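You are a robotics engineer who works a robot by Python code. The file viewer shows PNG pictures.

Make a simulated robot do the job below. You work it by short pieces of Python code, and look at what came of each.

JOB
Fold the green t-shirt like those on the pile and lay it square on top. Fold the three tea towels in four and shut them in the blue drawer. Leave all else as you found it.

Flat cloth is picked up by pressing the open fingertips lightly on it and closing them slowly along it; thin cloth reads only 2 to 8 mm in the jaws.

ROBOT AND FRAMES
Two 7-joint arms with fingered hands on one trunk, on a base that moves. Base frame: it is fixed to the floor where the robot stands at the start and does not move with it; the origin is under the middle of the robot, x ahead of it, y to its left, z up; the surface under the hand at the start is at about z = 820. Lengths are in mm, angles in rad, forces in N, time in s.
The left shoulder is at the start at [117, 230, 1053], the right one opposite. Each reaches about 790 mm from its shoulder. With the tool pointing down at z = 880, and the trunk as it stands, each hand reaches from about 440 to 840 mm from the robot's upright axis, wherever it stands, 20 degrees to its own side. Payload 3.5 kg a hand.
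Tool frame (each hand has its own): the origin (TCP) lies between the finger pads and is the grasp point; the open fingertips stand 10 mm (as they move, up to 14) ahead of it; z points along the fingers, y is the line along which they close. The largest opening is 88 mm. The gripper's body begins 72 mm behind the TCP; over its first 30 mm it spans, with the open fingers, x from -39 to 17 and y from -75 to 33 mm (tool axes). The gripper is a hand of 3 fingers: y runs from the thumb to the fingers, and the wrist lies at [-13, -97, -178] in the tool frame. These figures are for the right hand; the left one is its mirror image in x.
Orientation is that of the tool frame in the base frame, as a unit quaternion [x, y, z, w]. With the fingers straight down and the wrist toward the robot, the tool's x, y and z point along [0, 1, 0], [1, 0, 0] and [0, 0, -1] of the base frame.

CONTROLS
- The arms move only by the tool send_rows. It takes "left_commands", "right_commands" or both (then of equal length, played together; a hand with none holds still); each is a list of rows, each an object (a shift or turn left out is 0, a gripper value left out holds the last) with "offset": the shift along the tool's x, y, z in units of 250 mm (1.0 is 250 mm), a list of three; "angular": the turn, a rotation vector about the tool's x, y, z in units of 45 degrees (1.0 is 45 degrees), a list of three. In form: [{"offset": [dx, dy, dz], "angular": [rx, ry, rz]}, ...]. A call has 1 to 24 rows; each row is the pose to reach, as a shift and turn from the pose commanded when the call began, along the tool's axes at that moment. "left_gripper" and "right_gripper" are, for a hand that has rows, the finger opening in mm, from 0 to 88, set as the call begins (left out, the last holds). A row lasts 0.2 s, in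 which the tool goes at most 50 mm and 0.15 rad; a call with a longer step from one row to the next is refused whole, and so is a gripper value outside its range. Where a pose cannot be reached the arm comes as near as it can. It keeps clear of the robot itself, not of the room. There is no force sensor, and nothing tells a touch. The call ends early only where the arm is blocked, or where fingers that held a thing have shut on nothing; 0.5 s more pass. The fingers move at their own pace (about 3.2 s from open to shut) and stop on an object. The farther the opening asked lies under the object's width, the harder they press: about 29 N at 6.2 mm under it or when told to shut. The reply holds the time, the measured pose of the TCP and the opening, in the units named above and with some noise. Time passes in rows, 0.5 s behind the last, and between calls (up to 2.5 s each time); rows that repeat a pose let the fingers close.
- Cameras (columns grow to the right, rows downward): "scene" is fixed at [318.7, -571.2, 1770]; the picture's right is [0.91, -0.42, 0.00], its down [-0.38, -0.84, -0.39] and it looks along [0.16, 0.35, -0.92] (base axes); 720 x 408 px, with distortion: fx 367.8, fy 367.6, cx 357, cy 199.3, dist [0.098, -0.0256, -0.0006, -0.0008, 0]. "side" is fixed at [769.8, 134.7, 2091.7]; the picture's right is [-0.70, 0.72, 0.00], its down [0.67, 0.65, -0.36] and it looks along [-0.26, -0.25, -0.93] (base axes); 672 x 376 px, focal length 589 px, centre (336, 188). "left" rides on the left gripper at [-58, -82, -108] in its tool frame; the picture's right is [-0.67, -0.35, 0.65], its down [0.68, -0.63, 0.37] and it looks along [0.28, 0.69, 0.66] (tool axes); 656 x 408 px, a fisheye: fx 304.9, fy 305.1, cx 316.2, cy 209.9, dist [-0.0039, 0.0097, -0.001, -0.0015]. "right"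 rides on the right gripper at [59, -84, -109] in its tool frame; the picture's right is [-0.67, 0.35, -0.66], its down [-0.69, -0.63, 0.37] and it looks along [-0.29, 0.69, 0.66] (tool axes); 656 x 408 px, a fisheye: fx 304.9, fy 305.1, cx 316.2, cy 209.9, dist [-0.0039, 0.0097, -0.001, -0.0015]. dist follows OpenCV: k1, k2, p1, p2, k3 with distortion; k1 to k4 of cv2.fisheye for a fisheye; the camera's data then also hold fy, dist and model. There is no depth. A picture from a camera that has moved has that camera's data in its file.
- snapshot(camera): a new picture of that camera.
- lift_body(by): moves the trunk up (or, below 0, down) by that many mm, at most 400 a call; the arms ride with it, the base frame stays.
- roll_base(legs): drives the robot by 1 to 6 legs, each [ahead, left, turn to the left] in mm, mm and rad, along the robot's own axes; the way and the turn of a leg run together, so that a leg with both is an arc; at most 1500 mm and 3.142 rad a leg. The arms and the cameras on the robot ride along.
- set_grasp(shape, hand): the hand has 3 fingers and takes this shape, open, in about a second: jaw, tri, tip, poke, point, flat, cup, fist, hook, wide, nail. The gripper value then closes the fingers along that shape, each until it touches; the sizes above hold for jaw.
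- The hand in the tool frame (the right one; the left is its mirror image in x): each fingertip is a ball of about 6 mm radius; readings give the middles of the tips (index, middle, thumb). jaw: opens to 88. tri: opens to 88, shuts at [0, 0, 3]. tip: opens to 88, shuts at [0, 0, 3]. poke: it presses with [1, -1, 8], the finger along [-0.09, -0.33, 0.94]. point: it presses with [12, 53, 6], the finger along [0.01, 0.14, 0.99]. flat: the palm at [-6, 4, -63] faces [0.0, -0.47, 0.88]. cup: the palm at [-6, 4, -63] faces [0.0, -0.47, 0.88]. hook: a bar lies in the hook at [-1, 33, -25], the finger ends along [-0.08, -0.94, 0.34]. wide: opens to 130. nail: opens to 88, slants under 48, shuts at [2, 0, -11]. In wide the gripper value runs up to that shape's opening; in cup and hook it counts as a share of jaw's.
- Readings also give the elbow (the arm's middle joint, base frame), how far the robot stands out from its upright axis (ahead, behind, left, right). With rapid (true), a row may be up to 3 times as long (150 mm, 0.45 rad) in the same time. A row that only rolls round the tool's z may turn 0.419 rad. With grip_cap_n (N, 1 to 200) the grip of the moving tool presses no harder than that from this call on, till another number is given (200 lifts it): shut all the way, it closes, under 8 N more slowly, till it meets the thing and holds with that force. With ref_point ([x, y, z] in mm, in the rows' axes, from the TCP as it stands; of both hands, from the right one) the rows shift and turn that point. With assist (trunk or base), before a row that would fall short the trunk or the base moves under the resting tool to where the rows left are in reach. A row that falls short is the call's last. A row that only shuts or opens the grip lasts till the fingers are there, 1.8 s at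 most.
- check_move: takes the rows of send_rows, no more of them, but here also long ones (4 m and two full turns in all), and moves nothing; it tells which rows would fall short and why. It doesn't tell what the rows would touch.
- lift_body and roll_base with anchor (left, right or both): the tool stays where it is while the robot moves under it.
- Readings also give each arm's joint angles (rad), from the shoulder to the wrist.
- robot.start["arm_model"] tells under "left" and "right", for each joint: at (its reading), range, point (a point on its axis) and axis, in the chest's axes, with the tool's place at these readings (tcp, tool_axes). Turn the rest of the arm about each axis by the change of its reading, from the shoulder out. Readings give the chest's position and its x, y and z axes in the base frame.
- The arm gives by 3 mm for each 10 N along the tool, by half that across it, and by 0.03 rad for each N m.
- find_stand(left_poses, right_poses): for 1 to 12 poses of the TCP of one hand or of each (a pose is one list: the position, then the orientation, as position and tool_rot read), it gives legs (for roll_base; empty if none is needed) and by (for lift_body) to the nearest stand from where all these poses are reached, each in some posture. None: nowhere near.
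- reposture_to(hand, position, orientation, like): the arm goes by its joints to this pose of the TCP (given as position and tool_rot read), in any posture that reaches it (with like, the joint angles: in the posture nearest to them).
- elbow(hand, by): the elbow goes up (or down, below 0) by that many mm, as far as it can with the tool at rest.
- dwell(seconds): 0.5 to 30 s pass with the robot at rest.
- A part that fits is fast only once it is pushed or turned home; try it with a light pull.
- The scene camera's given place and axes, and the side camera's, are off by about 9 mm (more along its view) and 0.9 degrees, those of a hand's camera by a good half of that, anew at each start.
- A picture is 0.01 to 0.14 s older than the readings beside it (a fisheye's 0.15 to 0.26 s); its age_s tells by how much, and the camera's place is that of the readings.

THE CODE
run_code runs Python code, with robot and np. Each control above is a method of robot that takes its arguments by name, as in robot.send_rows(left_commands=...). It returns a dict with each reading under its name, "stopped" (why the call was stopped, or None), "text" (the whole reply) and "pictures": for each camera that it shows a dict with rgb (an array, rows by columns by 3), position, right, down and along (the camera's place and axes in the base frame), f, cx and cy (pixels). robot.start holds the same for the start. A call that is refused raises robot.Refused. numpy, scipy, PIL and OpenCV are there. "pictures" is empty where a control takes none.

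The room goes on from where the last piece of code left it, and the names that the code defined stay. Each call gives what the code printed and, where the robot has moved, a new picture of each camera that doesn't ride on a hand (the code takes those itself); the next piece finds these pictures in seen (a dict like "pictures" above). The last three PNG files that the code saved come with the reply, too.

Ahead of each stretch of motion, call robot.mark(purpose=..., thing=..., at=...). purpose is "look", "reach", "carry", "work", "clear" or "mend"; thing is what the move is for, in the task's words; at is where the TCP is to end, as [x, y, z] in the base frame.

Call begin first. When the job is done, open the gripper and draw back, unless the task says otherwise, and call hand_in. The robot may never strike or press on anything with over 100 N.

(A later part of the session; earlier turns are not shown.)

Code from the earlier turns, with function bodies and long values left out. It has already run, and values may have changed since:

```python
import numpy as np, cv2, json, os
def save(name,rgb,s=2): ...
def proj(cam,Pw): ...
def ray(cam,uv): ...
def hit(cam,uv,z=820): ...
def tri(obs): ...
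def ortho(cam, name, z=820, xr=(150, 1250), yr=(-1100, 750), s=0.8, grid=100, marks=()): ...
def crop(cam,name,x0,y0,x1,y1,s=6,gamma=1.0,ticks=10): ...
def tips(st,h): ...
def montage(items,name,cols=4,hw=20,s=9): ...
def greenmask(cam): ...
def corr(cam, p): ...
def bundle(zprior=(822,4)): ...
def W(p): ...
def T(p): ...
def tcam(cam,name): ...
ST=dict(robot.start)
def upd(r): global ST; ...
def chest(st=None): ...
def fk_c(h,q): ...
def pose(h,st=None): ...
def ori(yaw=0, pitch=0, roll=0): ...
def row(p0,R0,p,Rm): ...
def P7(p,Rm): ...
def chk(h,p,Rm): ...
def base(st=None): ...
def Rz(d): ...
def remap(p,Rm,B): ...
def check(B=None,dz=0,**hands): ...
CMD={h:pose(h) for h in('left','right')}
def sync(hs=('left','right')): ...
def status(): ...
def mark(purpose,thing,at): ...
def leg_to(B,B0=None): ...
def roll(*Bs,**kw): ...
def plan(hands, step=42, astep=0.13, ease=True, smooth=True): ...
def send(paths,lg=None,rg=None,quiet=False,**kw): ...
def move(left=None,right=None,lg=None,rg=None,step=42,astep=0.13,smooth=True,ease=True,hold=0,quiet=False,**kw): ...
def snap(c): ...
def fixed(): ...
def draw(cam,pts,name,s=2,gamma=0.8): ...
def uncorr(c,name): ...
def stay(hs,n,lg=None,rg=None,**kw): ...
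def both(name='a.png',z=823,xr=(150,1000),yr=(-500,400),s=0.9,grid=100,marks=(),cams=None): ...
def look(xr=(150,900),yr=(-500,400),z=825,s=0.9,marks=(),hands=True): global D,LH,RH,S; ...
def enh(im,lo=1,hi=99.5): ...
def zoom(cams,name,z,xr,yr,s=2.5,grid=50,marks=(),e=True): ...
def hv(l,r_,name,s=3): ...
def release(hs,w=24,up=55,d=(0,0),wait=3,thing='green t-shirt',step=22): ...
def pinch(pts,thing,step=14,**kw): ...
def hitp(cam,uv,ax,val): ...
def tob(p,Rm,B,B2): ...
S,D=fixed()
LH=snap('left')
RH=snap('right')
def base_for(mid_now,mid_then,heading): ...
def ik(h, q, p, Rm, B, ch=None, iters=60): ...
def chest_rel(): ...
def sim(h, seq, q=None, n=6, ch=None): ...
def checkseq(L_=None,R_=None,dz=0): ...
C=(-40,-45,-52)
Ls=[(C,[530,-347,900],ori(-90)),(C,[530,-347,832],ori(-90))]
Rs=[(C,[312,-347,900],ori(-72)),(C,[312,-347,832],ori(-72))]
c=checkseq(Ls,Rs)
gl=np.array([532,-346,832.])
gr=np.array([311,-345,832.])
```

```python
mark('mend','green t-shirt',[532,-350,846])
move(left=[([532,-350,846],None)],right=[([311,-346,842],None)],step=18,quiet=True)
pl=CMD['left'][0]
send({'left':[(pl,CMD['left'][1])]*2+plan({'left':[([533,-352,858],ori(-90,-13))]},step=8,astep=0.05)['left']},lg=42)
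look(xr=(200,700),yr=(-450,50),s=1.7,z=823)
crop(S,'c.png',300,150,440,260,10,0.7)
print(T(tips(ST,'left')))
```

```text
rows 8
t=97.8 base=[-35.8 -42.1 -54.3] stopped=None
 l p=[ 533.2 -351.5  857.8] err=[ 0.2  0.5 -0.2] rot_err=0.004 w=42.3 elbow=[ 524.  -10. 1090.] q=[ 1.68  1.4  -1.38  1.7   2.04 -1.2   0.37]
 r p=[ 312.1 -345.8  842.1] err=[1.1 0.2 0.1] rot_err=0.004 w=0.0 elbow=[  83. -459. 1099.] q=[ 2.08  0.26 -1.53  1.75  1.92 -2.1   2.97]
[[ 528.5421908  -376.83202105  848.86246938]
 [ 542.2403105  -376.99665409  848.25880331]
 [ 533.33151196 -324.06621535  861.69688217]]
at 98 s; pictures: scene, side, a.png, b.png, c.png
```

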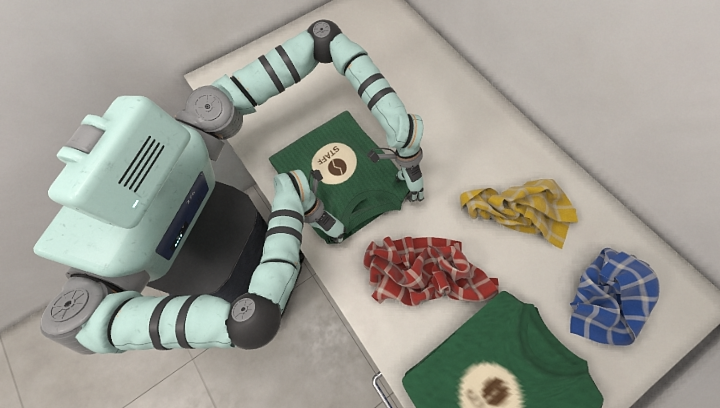

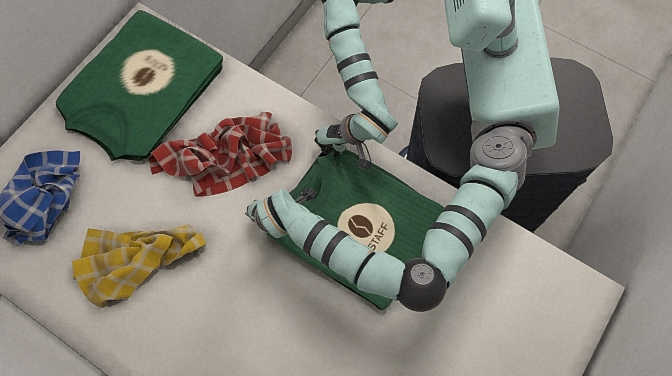

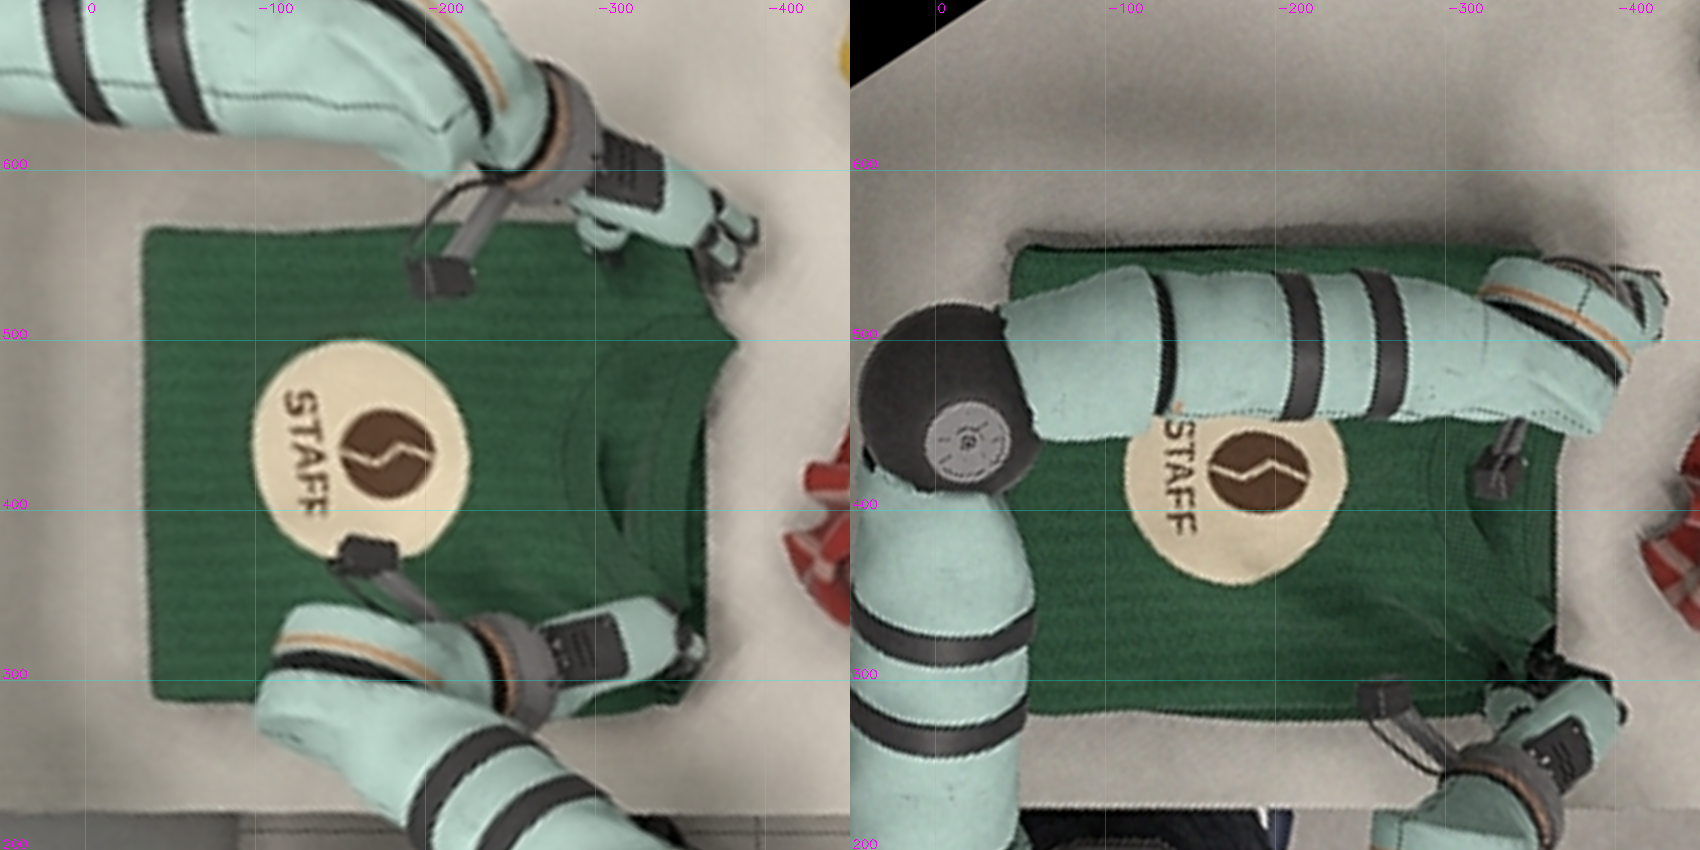

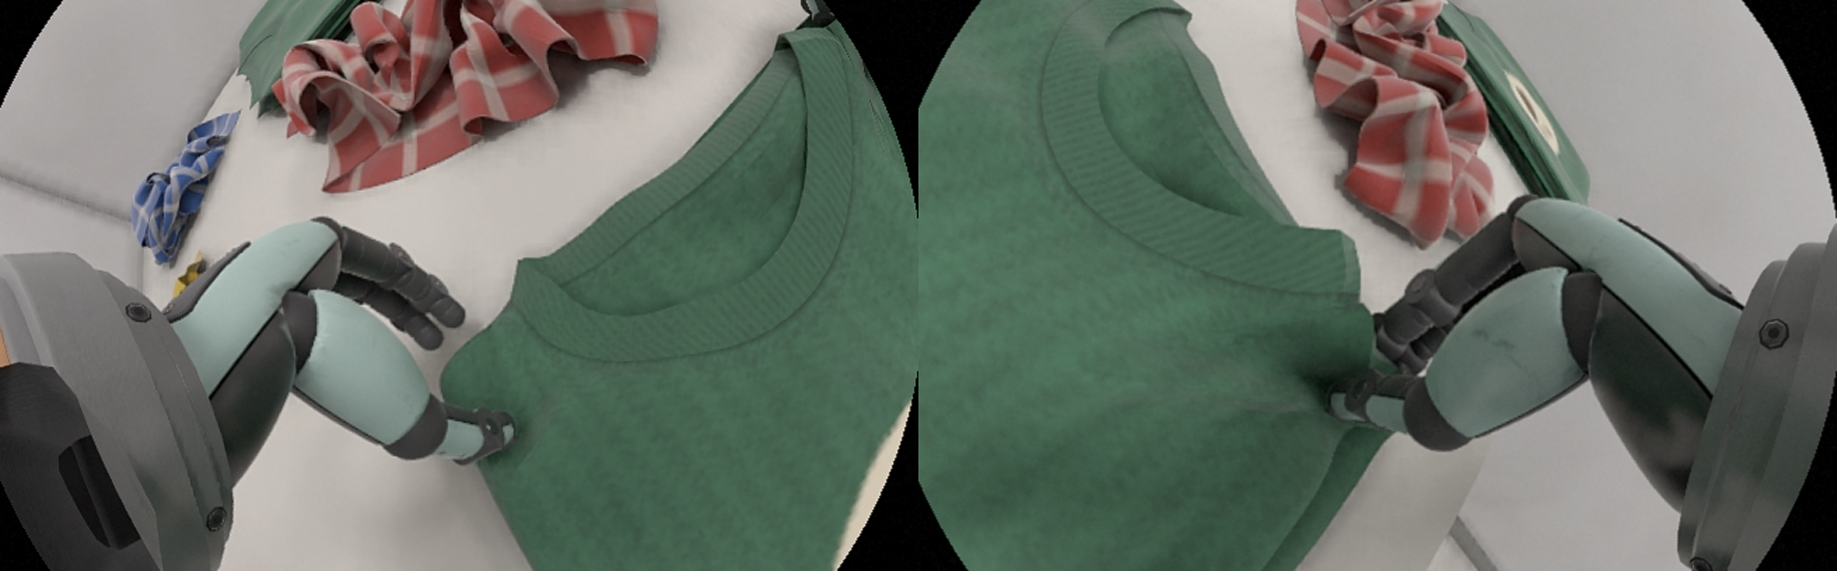

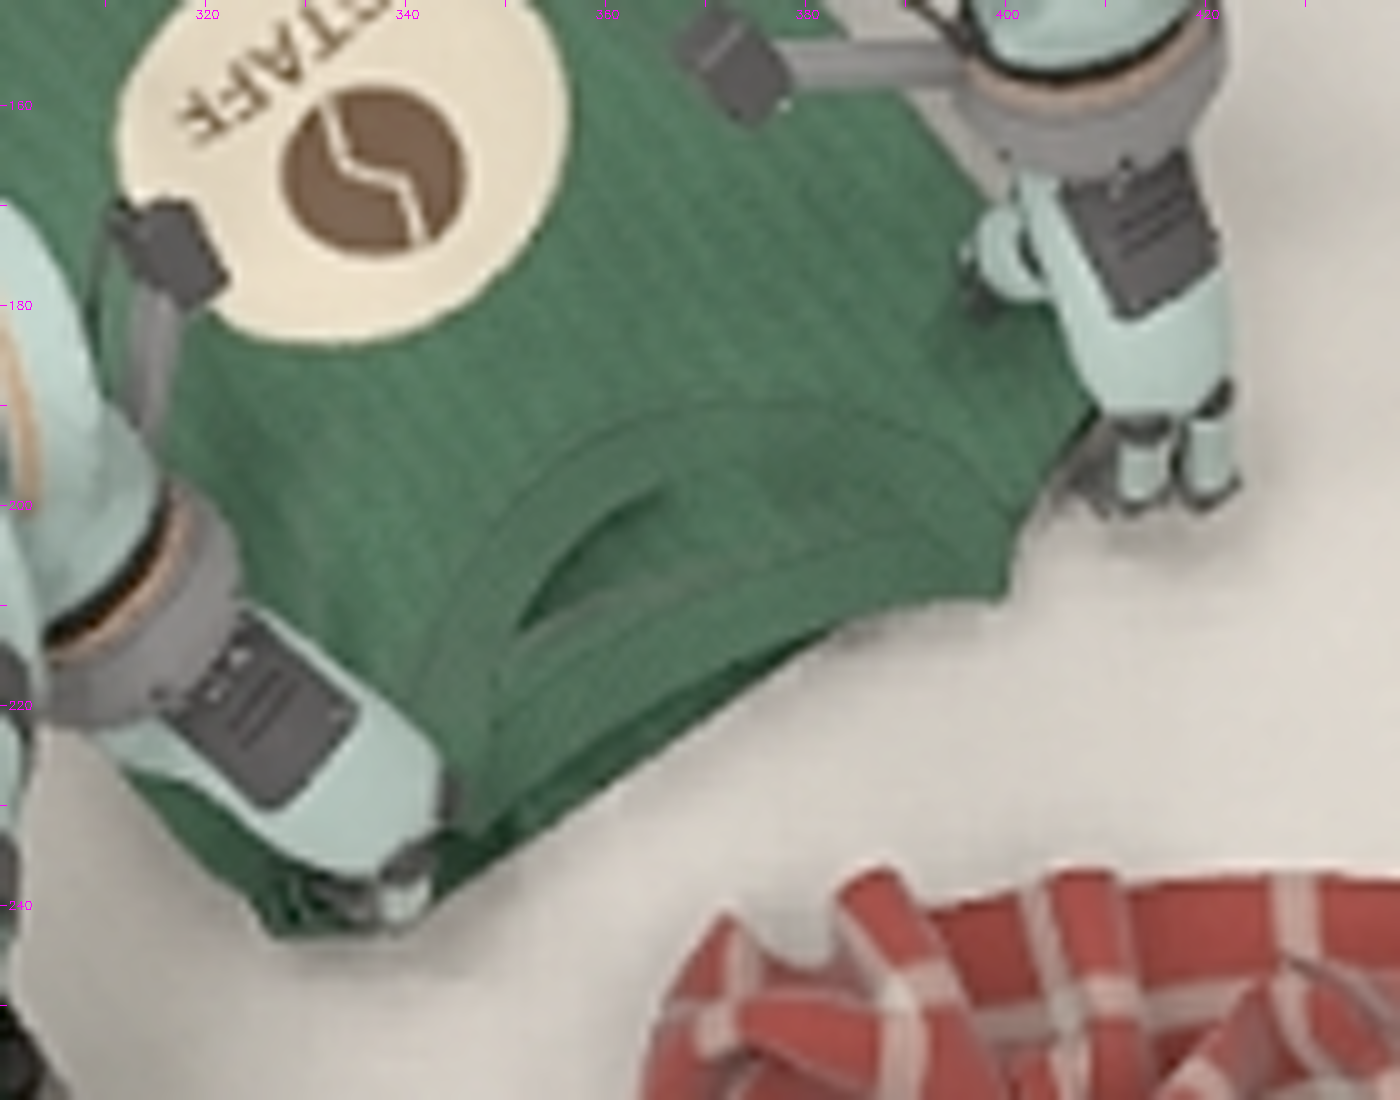

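```python
gl=np.array([533,-344,828.])
mark('mend','green t-shirt',gl)
move(left=[([533,-347,842],None),(gl,None)],step=12)
print(T(tips(ST,'left')).round(1))
stay(('left',),1,lg=0)
print(T(tips(ST,'left')).round(1))
mark('carry','green t-shirt',[533,-340,880])
move(left=[([533,-340,880],ori(-90,-4))],right=[([311,-340,880],None)],step=16)
look(xr=(200,700),yr=(-450,50),s=1.7,z=823)
crop(S,'c.png',300,150,440,260,10,0.7)
```

```text
rows 4
t=98.8 base=[-35.7 -42.1 -54.3] stopped=None
 l p=[ 533.3 -345.4  835. ] err=[ 0.3 -1.4  7. ] rot_err=0.012 w=42.3 elbow=[ 525.   -5. 1084.] q=[ 1.64  1.41 -1.42  1.72  1.98 -1.1   0.34]
 r p=[ 310.8 -345.5  842.6] err=[-0.2  0.5  0.6] rot_err=0.003 w=0.0 elbow=[  83. -459. 1098.] q=[ 2.07  0.26 -1.53  1.74  1.92 -2.09  2.97]
[[ 529.2 -370.1  826.9]
 [ 542.4 -371.   825.8]
 [ 533.4 -317.9  838.6]]
rows 1
t=101.6 base=[-35.8 -42.1 -54.3] stopped=None
 l p=[ 533.3 -343.   832.4] err=[0.3 1.  4.4] rot_err=0.006 w=0.0 elbow=[ 525.   -7. 1084.] q=[ 1.65  1.4  -1.43  1.71  1.99 -1.12  0.35]
 r p=[ 311.5 -345.2  842.5] err=[0.5 0.8 0.5] rot_err=0.003 w=0.0 elbow=[  83. -460. 1098.] q=[ 2.07  0.26 -1.53  1.74  1.92 -2.09  2.97]
[[ 530.  -340.6  829.6]
 [ 542.2 -338.9  830. ]
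 [ 534.3 -324.6  834. ]]
rows 5
t=103.2 base=[-35.8 -42.1 -54.3] stopped=None
 l p=[ 534.  -339.7  879.8] err=[ 1.   0.3 -0.2] rot_err=0.005 w=0.0 elbow=[ 520.   32. 1098.] q=[ 1.65  1.54 -1.34  1.83  1.99 -1.02  0.31]
 r p=[ 311.8 -339.5  880.3] err=[0.8 0.5 0.3] rot_err=0.002 w=0.0 elbow=[  79. -455. 1125.] q=[ 2.16  0.29 -1.48  1.75  2.03 -2.13  2.97]
at 104 s; pictures: scene, side, a.png, b.png, c.png
```

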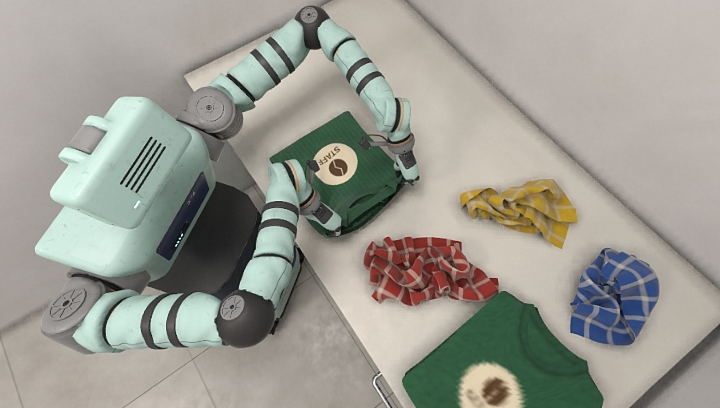

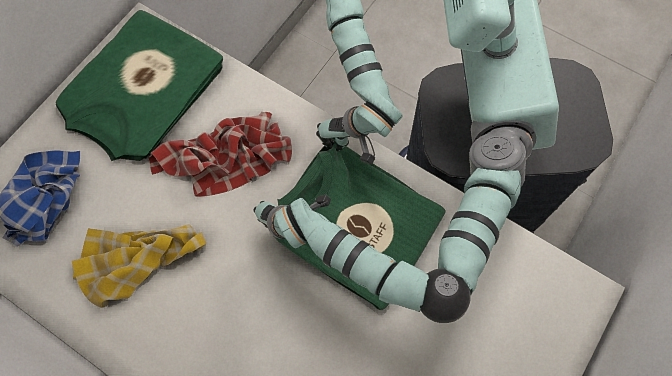

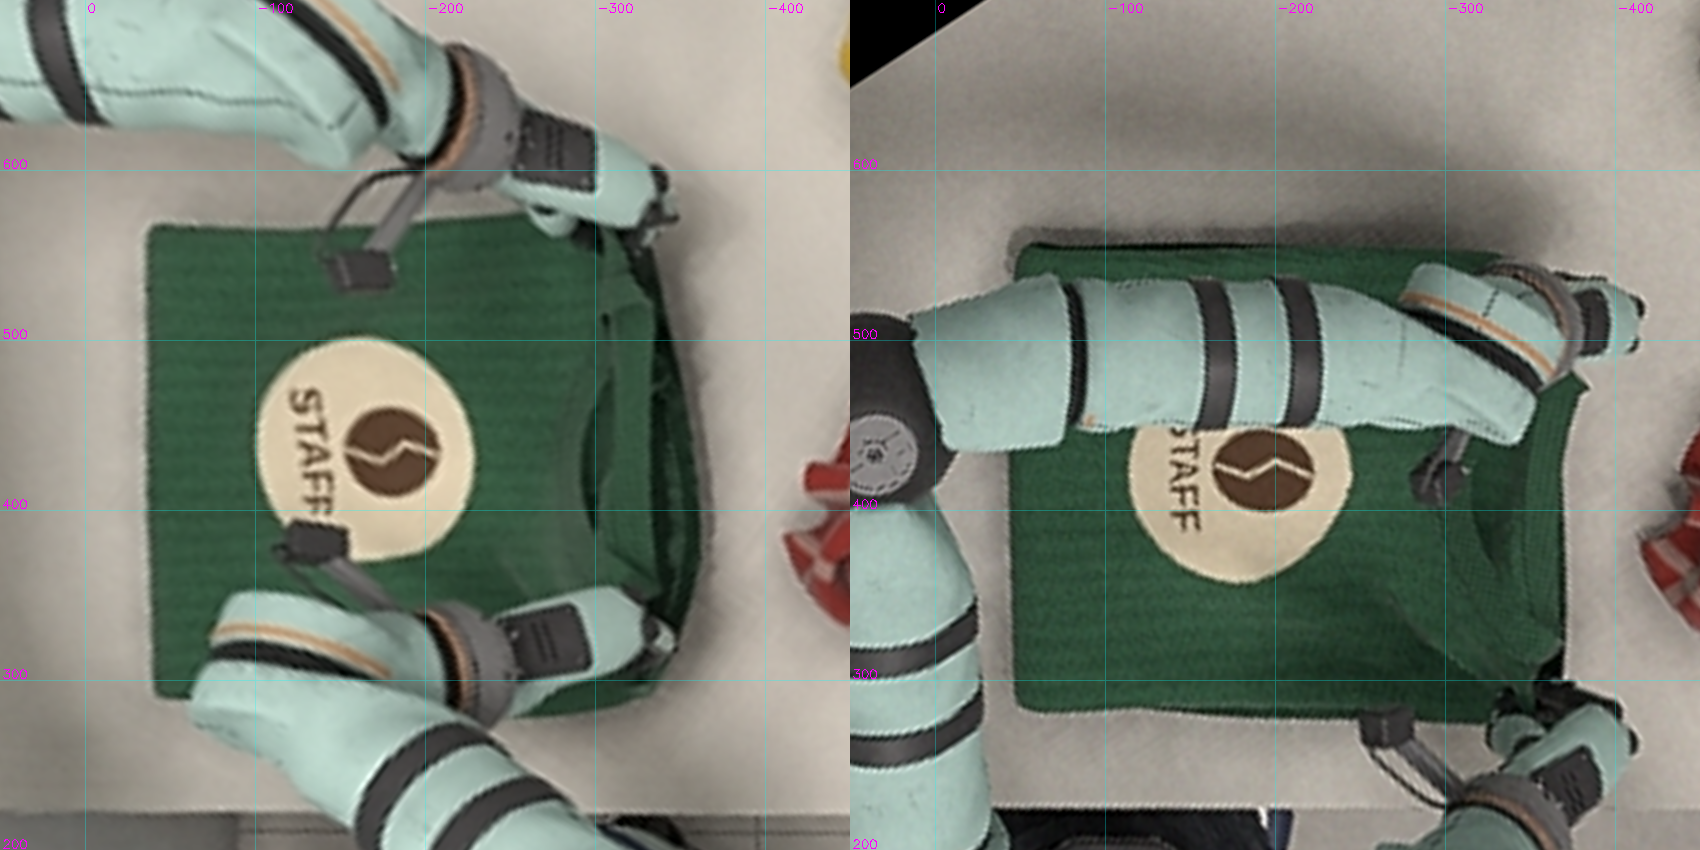

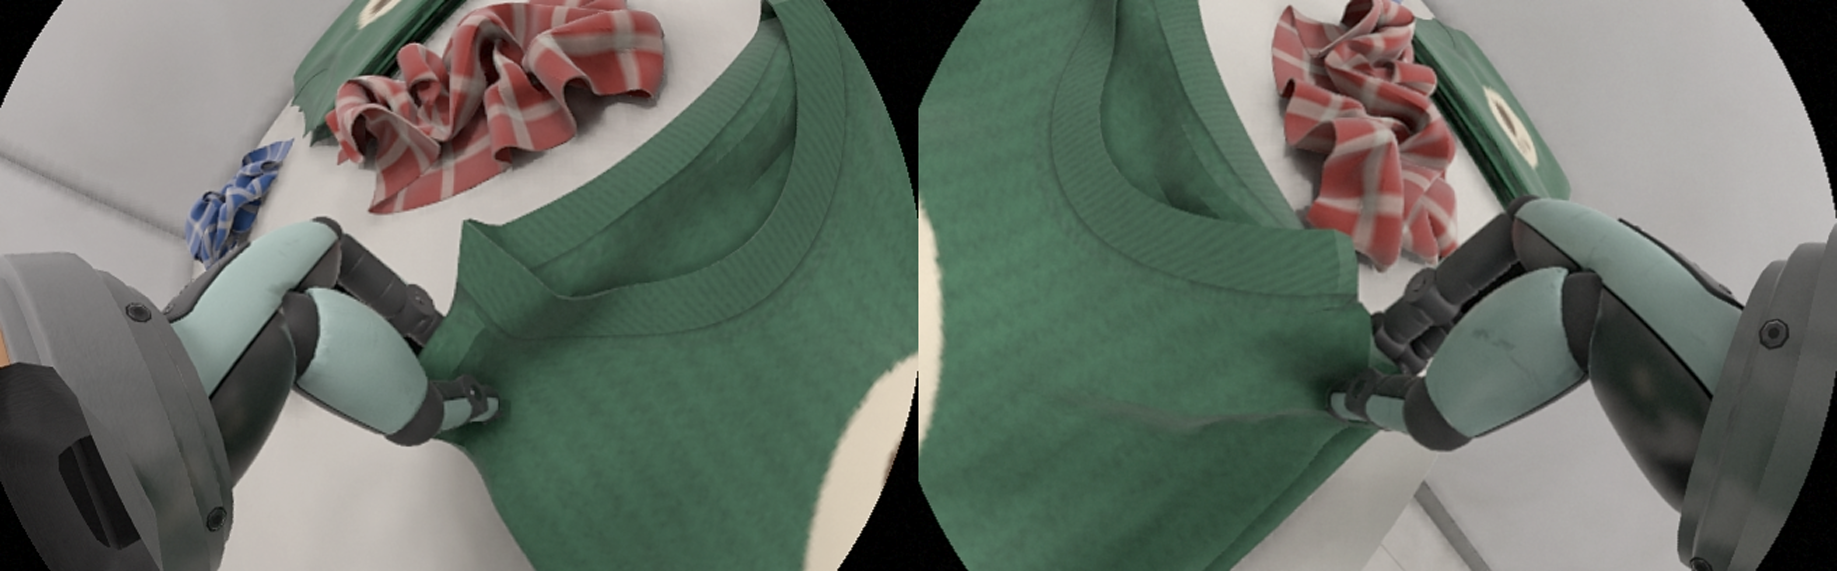

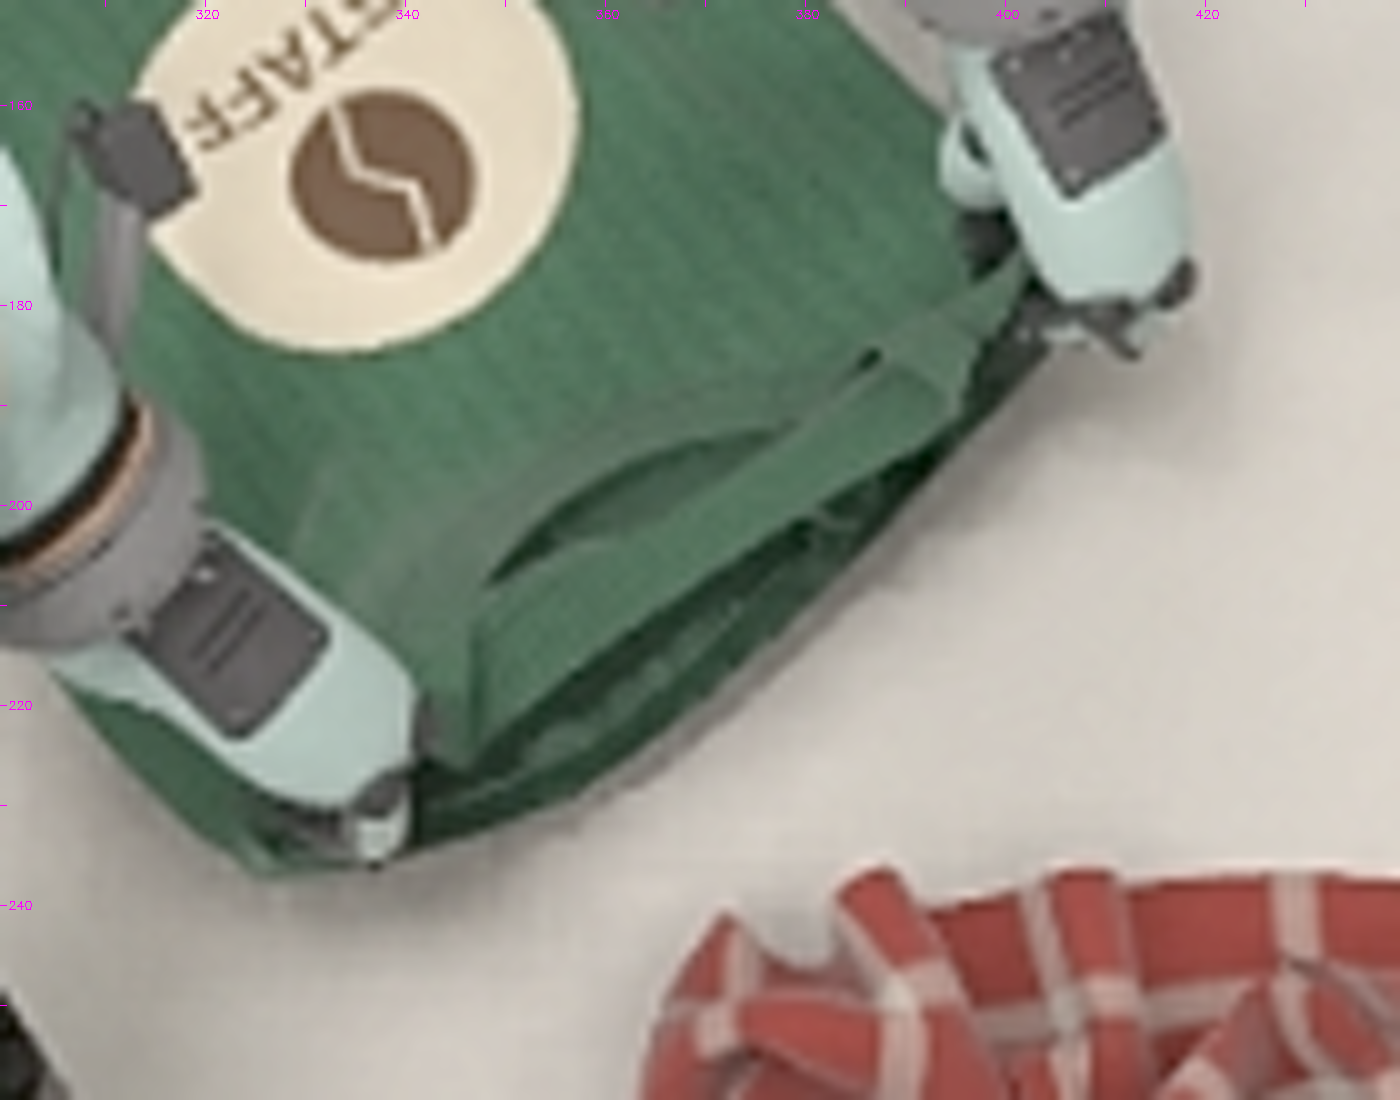

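```python
Cb=tuple(base());Dd=(-22,-432,-35)
lh=remap([268,-721,1195],ori(-12),Dd);rh=remap([268,-943,1195],ori(-2),Dd);print(lh[0],rh[0])
Ls=[(Cb,[528,-300,1010],ori(-88)),(Cb,[480,-245,1150],ori(-76)),(Cb,[330,-300,1195],ori(-52)),(Cb,*lh),(Dd,[268,-721,1195],ori(-12)),(Dd,[268,-721,1160],ori(-10)),(Dd,[420,-721,1040],ori(-5)),(Dd,[549,-721,868],ori(0))]
Rs=[(Cb,[306,-305,1010],ori(-70)),(Cb,[272,-318,1150],ori(-58)),(Cb,[178,-461,1195],ori(-38)),(Cb,*rh),(Dd,[268,-943,1195],ori(-2)),(Dd,[268,-943,1160],ori(0)),(Dd,[420,-943,1040],ori(2)),(Dd,[549,-943,868],ori(5))]
print([np.linalg.norm(np.array(a[1])-b[1]).round() for a,b in zip(Ls,Rs)])
print(checkseq(Ls,Rs));sim('left',Ls);sim('right',Rs)
```

```text
[ 142.66538359 -410.56297528 1195.        ] [  69.46734929 -620.14839408 1195.        ]
[np.float64(222.0), np.float64(220.0), np.float64(221.0), np.float64(222.0), np.float64(222.0), np.float64(222.0), np.float64(222.0), np.float64(222.0)]
every row is in reach
l [ 528 -300 1010] e=0 elbow [ 504.   81. 1133.] v 43..81 zmin 1104 wrist [ 538. -198. 1191.] [ 1.85  1.73 -1.23  1.87  2.27 -1.29  0.37]
l [ 480 -245 1150] e=0 elbow [ 490.   90. 1165.] v 87..95 zmin 1139 wrist [ 469. -143. 1331.] [ 2.21  1.74 -1.12  1.86  2.52 -1.86  0.96]
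l [ 330 -300 1195] e=0 elbow [ 448.  -12. 1257.] v -12..76 zmin 1174 wrist [ 278. -212. 1376.] [ 2.66  1.29 -1.32  1.91  2.64 -2.2   2.03]
l [ 143. -411. 1195.] e=0 elbow [ 256. -140. 1323.] v -140..-36 zmin 1277 wrist [  63. -347. 1376.] [ 2.95  0.51 -1.6   1.34  2.84 -2.26  2.53]
l [ 268 -721 1195] e=0 elbow [ 286. -428. 1323.] v -428..-428 zmin 1323 wrist [ 172. -687. 1376.] [ 2.95  0.51 -1.6   1.34  2.84 -2.26  2.53]
l [ 268 -721 1160] e=0 elbow [ 294. -432. 1319.] v -432..-429 zmin 1319 wrist [ 170. -690. 1341.] [ 2.92  0.51 -1.61  1.45  2.79 -2.18  2.6 ]
l [ 420 -721 1040] e=0 elbow [ 408. -427. 1248.] v -431..-427 zmin 1248 wrist [ 320. -699. 1221.] [ 2.53  0.69 -1.67  1.66  2.31 -1.98  2.56]
l [ 549 -721  868] e=0 elbow [ 476. -433. 1128.] v -433..-428 zmin 1128 wrist [ 448. -708. 1049.] [ 2.09  0.7  -1.73  1.53  1.8  -1.73  2.45]
r [ 306 -305 1010] e=0 elbow [  62. -421. 1211.] v -450..-421 zmin 1141 wrist [ 261. -214. 1191.] [ 2.44  0.35 -1.34  1.68  2.36 -2.23  2.88]
r [ 272 -318 1150] e=0 elbow [   4. -429. 1263.] v -429..-424 zmin 1222 wrist [ 209. -239. 1331.] [ 2.57  0.55 -1.15  1.59  2.56 -2.38  2.58]
r [ 178 -461 1195] e=0 elbow [ -96. -532. 1197.] v -532..-453 zmin 1197 wrist [  91. -408. 1376.] [ 2.21  0.95 -0.74  1.72  2.56 -2.5   2.  ]
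r [  69. -620. 1195.] e=0 elbow [-164. -566. 1124.] v -566..-543 zmin 1124 wrist [ -29. -594. 1376.] [ 1.83  1.13 -0.28  1.46  2.64 -2.68  1.33]
r [ 268 -943 1195] e=0 elbow [  30. -969. 1124.] v -969..-969 zmin 1124 wrist [ 167. -951. 1376.] [ 1.83  1.13 -0.28  1.46  2.64 -2.68  1.33]
r [ 268 -943 1160] e=0 elbow [  27. -977. 1091.] v -977..-971 zmin 1091 wrist [ 167. -954. 1341.] [ 1.68  1.11 -0.18  1.57  2.6  -2.65  1.3 ]
r [ 420 -943 1040] e=0 elbow [ 173. -883.  986.] v -972..-883 zmin 986 wrist [ 320. -958. 1221.] [ 1.55  0.41  0.18  1.35  1.74 -2.7   0.91]
r [ 549 -943  868] e=0 elbow [ 200. -841.  975.] v -862..-841 zmin 955 wrist [ 449. -963. 1049.] [ 1.57  0.24  0.11  0.68  0.98 -1.63 -0.01]
at 104 s; pictures: scene, side
```

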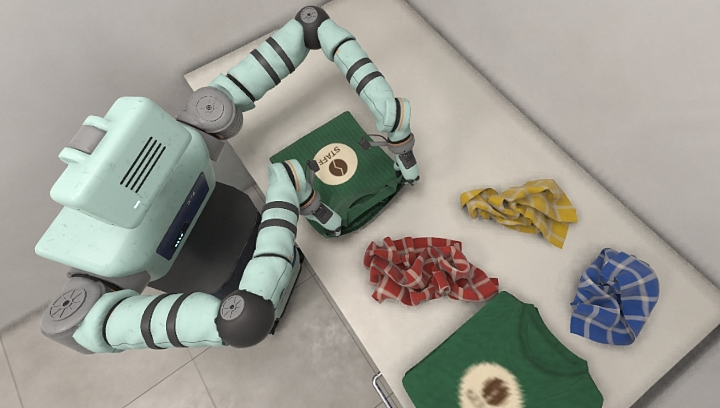

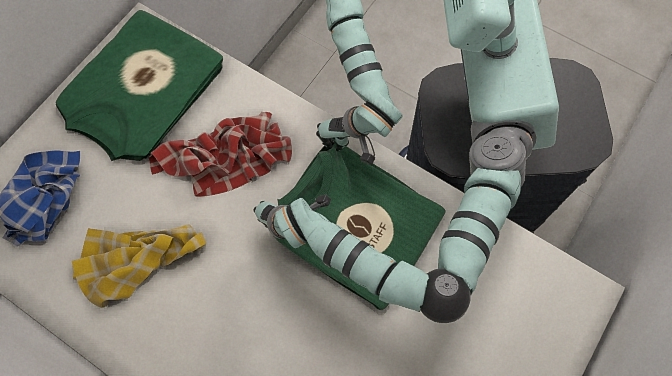

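```python
mark('carry','green t-shirt',[470,-250,1165])
move(left=[([530,-300,1010],ori(-88)),([470,-250,1165],ori(-74))],right=[([308,-305,1010],ori(-70)),([266,-336,1165],ori(-56))],step=32)
look(xr=(100,700),yr=(-550,50),s=1.4,z=823)
crop(S,'c.png',240,100,460,290,6,0.7)
```

```text
rows 11
t=106.7 base=[-35.8 -42.1 -54.3] stopped=None
 l p=[ 471.8 -249.  1164.3] err=[ 1.8  1.  -0.7] rot_err=0.005 w=0.0 elbow=[ 486.   80. 1175.] q=[ 2.26  1.7  -1.13  1.85  2.52 -1.9   1.05]
 r p=[ 267.1 -335.1 1164.3] err=[ 1.1  0.9 -0.7] rot_err=0.004 w=0.0 elbow=[ -20. -432. 1276.] q=[ 2.61  0.61 -1.22  1.59  2.52 -2.26  2.4 ]
at 108 s; pictures: scene, side, a.png, b.png, c.png
```

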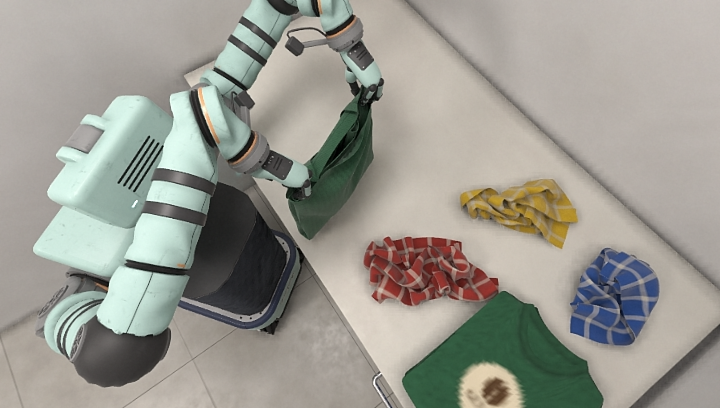

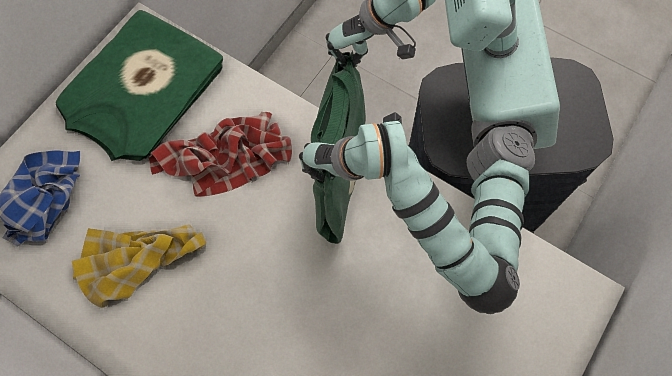

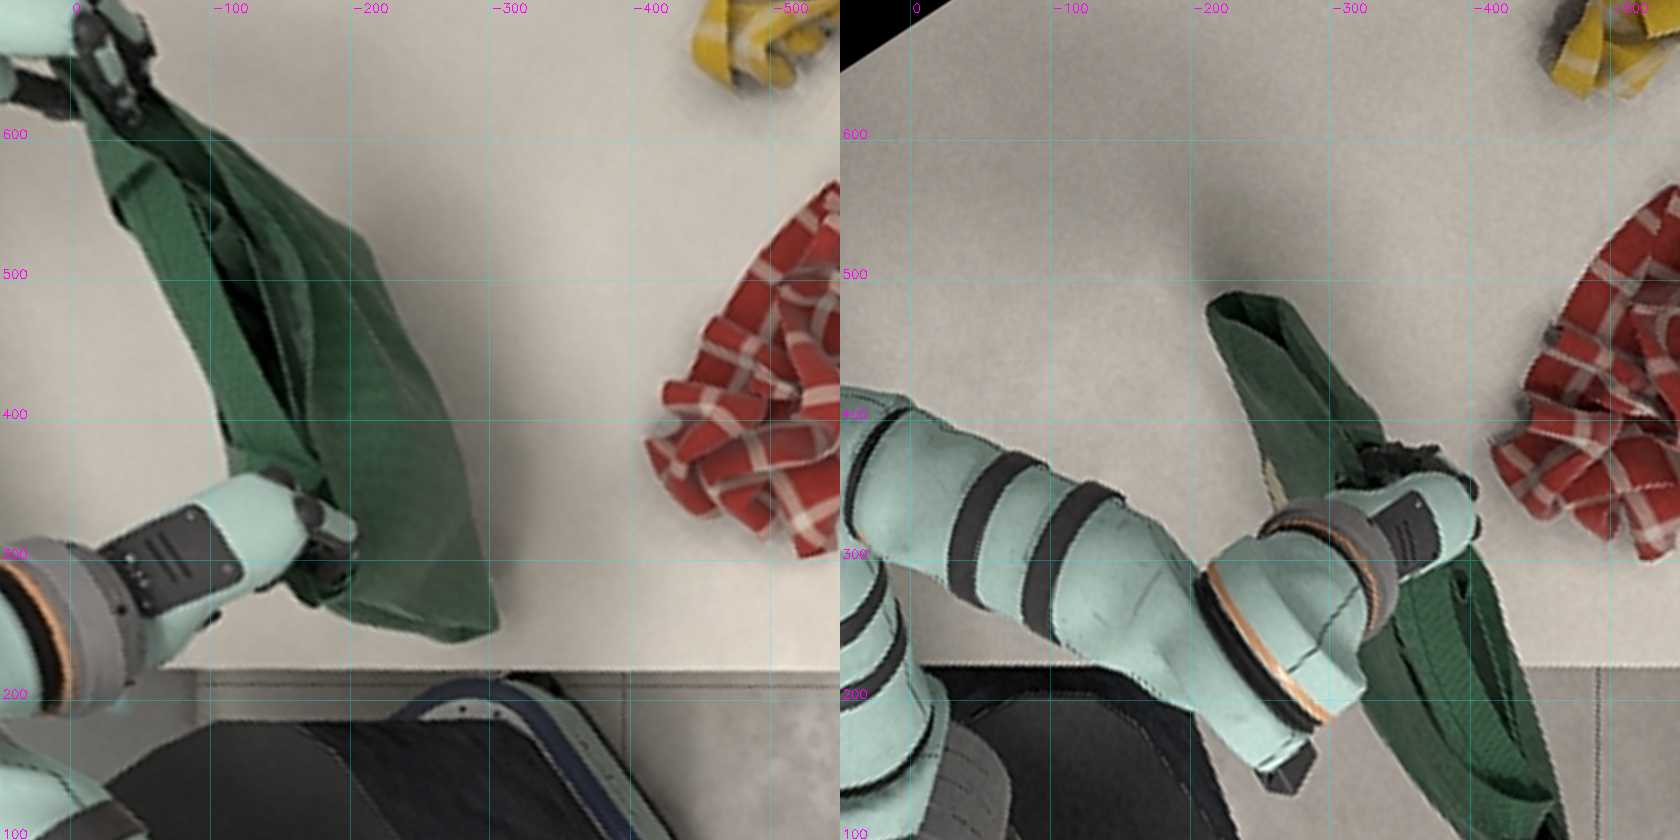

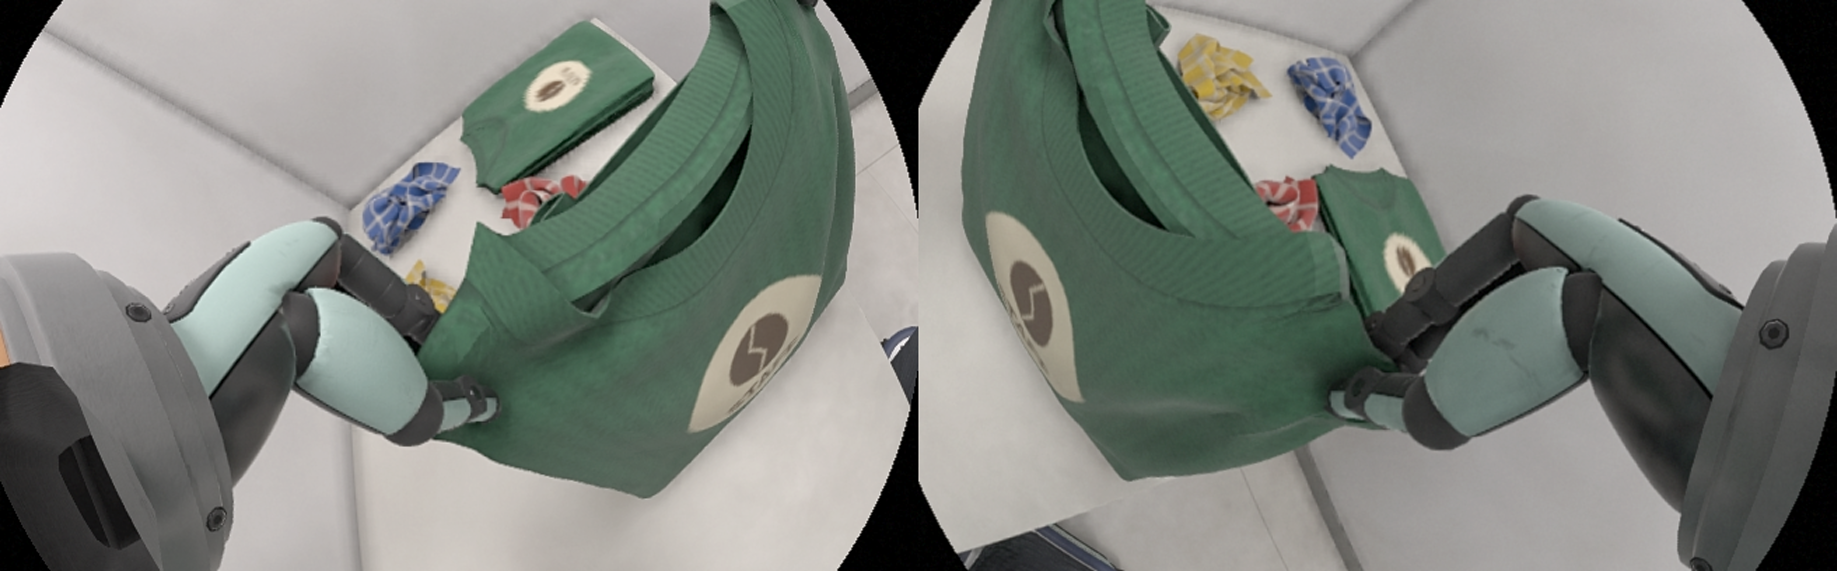

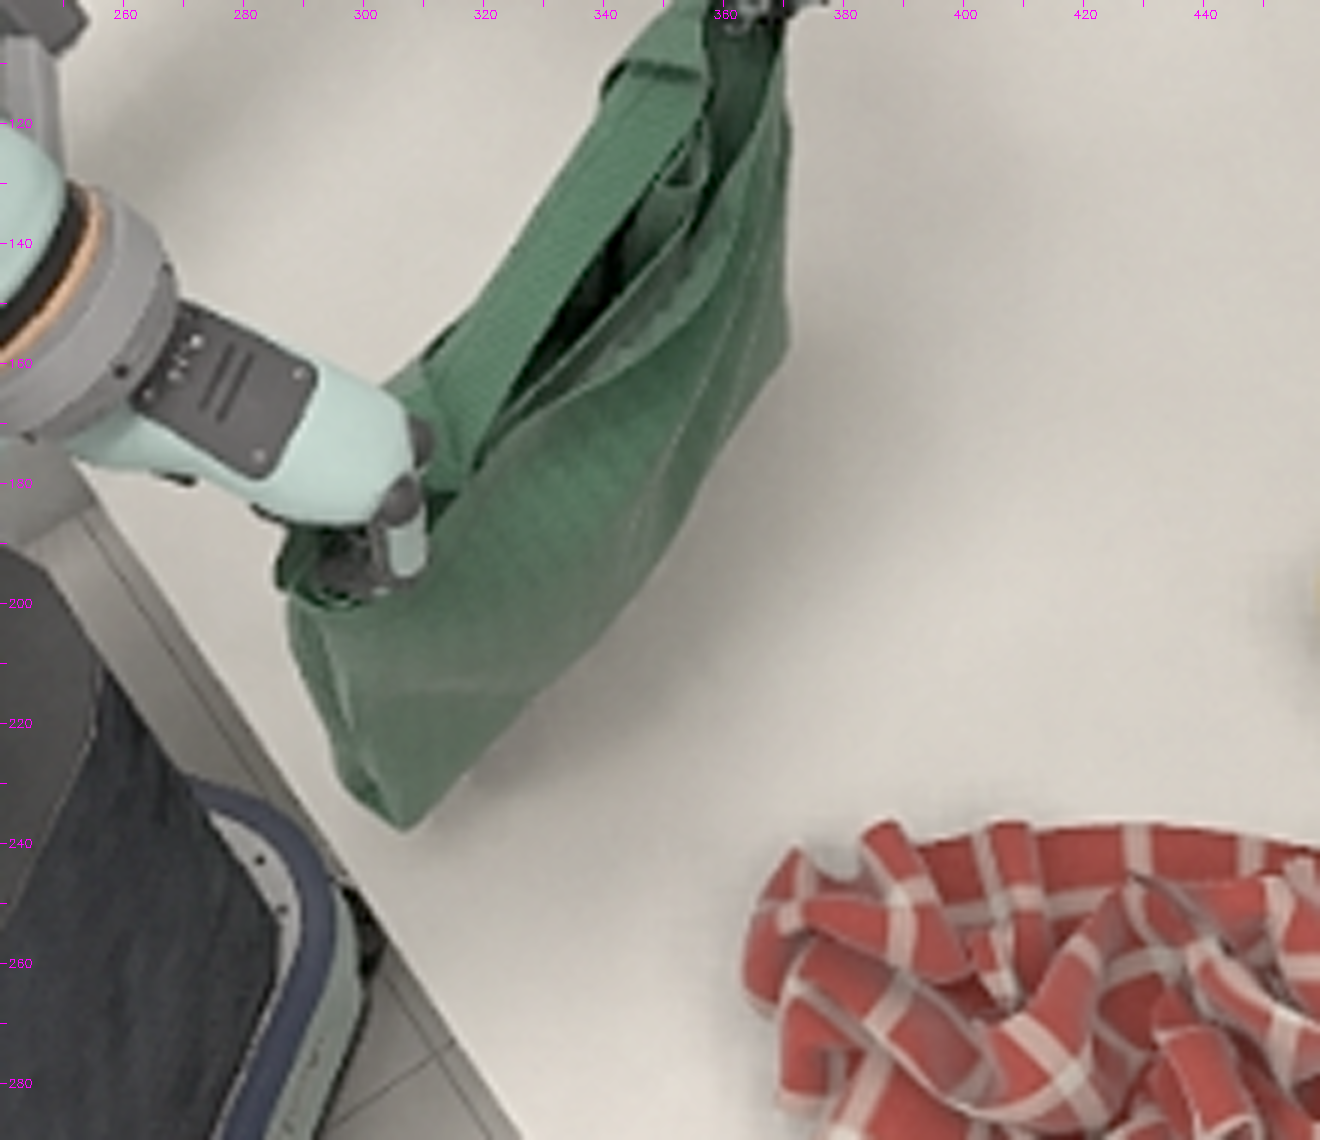

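```python
print(tri([(S,(371,157)),(D,(333,243))]),hit(S,(307,238),860))
lh=remap([268,-721,1190],ori(-12),Dd);rh=remap([268,-943,1190],ori(-2),Dd)
mark('carry','green t-shirt',[268,-721,1190])
move(left=[([330,-300,1190],ori(-52)),lh],right=[([178,-461,1190],ori(-38)),rh],step=30)
def swivel(h,q,dz):
    q=np.array(q,float);cp_,cR_=chest_rel();z0=(cR_@fk_c(h,q)[2][3])[2]
    for _ in range(400):
        x,Rx,pts,ax=fk_c(h,q);J=np.vstack([np.cross(ax,x-pts).T,300*ax.T]);n=np.linalg.svd(J)[2][-1]
        z=(cR_@pts[3])[2];z1=(cR_@fk_c(h,q+0.01*n)[2][3])[2]
        if abs(z-z0)>=abs(dz): break
        q=q+0.01*n*np.sign((z1-z)*dz)
    return q
Rs=[(Dd,[268,-943,1190],ori(-2)),(Dd,[268,-943,1160],ori(0)),(Dd,[420,-943,1040],ori(2)),(Dd,[549,-943,868],ori(5))]
for dz in(0,80,140):
    print(dz);sim('right',Rs,q=swivel('right',ST['right_joint angles'],dz))
```

```text
(array([ 506.51517813, -219.98447137,  867.1484124 ]), [11.306552393839802, 11.306552393839835]) [ 249.35630557 -318.11985772  860.        ]
rows 14
t=112.0 base=[-35.8 -42.1 -54.3] stopped=None
 l p=[ 144.2 -409.5 1189.4] err=[ 1.5  1.  -0.6] rot_err=0.003 w=0.0 elbow=[ 263. -138. 1325.] q=[ 2.93  0.54 -1.59  1.4   2.81 -2.23  2.54]
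 r p=[  70.2 -619.  1190.4] err=[0.7 1.2 0.4] rot_err=0.004 w=0.0 elbow=[-191. -562. 1138.] q=[ 1.88  1.23 -0.46  1.5   2.53 -2.4   1.13]
0
r [ 268 -943 1190] e=0 elbow [   2. -974. 1137.] v -974..-974 zmin 1137 wrist [ 167. -951. 1371.] [ 1.87  1.23 -0.46  1.48  2.54 -2.4   1.12]
r [ 268 -943 1160] e=0 elbow [  -4. -982. 1112.] v -982..-975 zmin 1112 wrist [ 167. -954. 1341.] [ 1.74  1.24 -0.38  1.57  2.5  -2.34  1.07]
r [ 420 -943 1040] e=0 elbow [ 111. -944. 1024.] v -981..-944 zmin 1024 wrist [ 320. -958. 1221.] [ 1.58  0.75 -0.3   1.35  1.87 -2.14  0.76]
r [ 549 -943  868] e=0 elbow [ 185. -867.  989.] v -934..-867 zmin 979 wrist [ 449. -963. 1049.] [ 1.59  0.38 -0.32  0.67  1.32 -1.5   0.06]
80
r [ 268 -943 1190] e=0 elbow [ -76. -942. 1217.] v -942..-942 zmin 1217 wrist [ 167. -951. 1371.] [ 2.54  1.48 -1.55  1.51  2.6  -1.73  0.62]
r [ 268 -943 1160] e=0 elbow [ -86. -949. 1205.] v -949..-943 zmin 1205 wrist [ 167. -954. 1341.] [ 2.48  1.53 -1.54  1.6   2.56 -1.64  0.56]
r [ 420 -943 1040] e=0 elbow [  36. -950. 1175.] v -954..-950 zmin 1175 wrist [ 320. -958. 1221.] [ 2.19  1.16 -1.57  1.37  2.3  -1.23  0.37]
r [ 549 -943  868] e=0 elbow [ 171. -891. 1062.] v -948..-891 zmin 1062 wrist [ 449. -963. 1049.] [ 1.86  0.61 -1.5   0.68  2.24 -1.03 -0.04]
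140
r [ 268 -943 1190] e=0 elbow [ -94. -911. 1257.] v -911..-911 zmin 1257 wrist [ 167. -951. 1371.] [ 2.95  1.42 -2.14  1.5   2.72 -1.51  0.41]
r [ 268 -943 1160] e=0 elbow [-101. -920. 1244.] v -920..-912 zmin 1244 wrist [ 167. -954. 1341.] [ 2.91  1.48 -2.14  1.59  2.66 -1.43  0.36]
r [ 420 -943 1040] e=0 elbow [  35. -919. 1227.] v -922..-919 zmin 1227 wrist [ 320. -958. 1221.] [ 2.48  1.1  -2.07  1.36  2.57 -0.99  0.14]
r [ 549 -943  868] e=0 elbow [ 177. -882. 1088.] v -919..-882 zmin 1088 wrist [ 449. -963. 1049.] [ 1.98  0.59 -1.9   0.68  2.63 -0.9  -0.18]
at 112 s; pictures: scene, side
```

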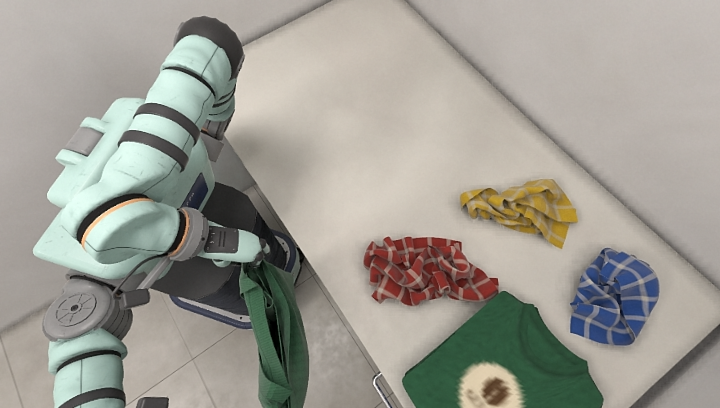

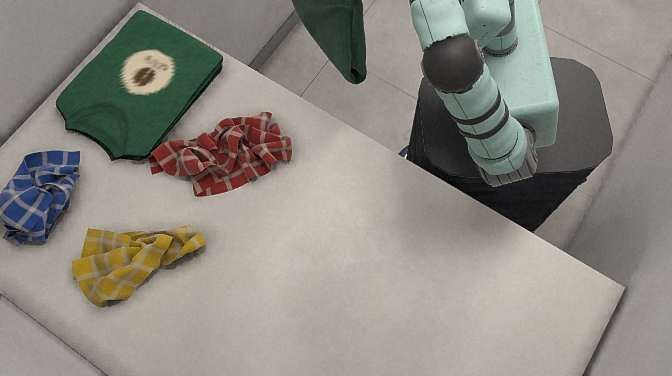

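```python
mark('carry','green t-shirt',[268,-721,1190])
upd(robot.elbow(hand='right',by=90));status()
roll(Dd)
look(xr=(100,700),yr=(-1100,-550),s=1.4,z=852)
```

```text
t=113.8 base=[-35.8 -42.1 -54.3] stopped=None
 l p=[ 143.7 -409.2 1189.6] err=[ 1.1  1.3 -0.4] rot_err=0.003 w=0.0 elbow=[ 263. -138. 1324.] q=[ 2.94  0.54 -1.6   1.4   2.82 -2.23  2.54]
 r p=[  69.9 -618.5 1190.8] err=[0.4 1.6 0.8] rot_err=0.004 w=0.0 elbow=[-255. -503. 1221.] q=[ 2.57  1.48 -1.58  1.52  2.59 -1.71  0.62]
t=117.0 base=[ -27.4 -426.4  -35.8] stopped=None
 l p=[ 256.7 -721.1 1189.7] err=[0. 0. 0.] rot_err=0.000 w=0.0 elbow=[ 285. -426. 1325.] q=[ 2.94  0.54 -1.6   1.4   2.82 -2.23  2.54]
 r p=[ 251.9 -943.1 1190.3] err=[0. 0. 0.] rot_err=0.000 w=0.0 elbow=[ -92. -934. 1221.] q=[ 2.57  1.48 -1.58  1.52  2.59 -1.71  0.62]
at 118 s; pictures: scene, side, a.png, b.png
```

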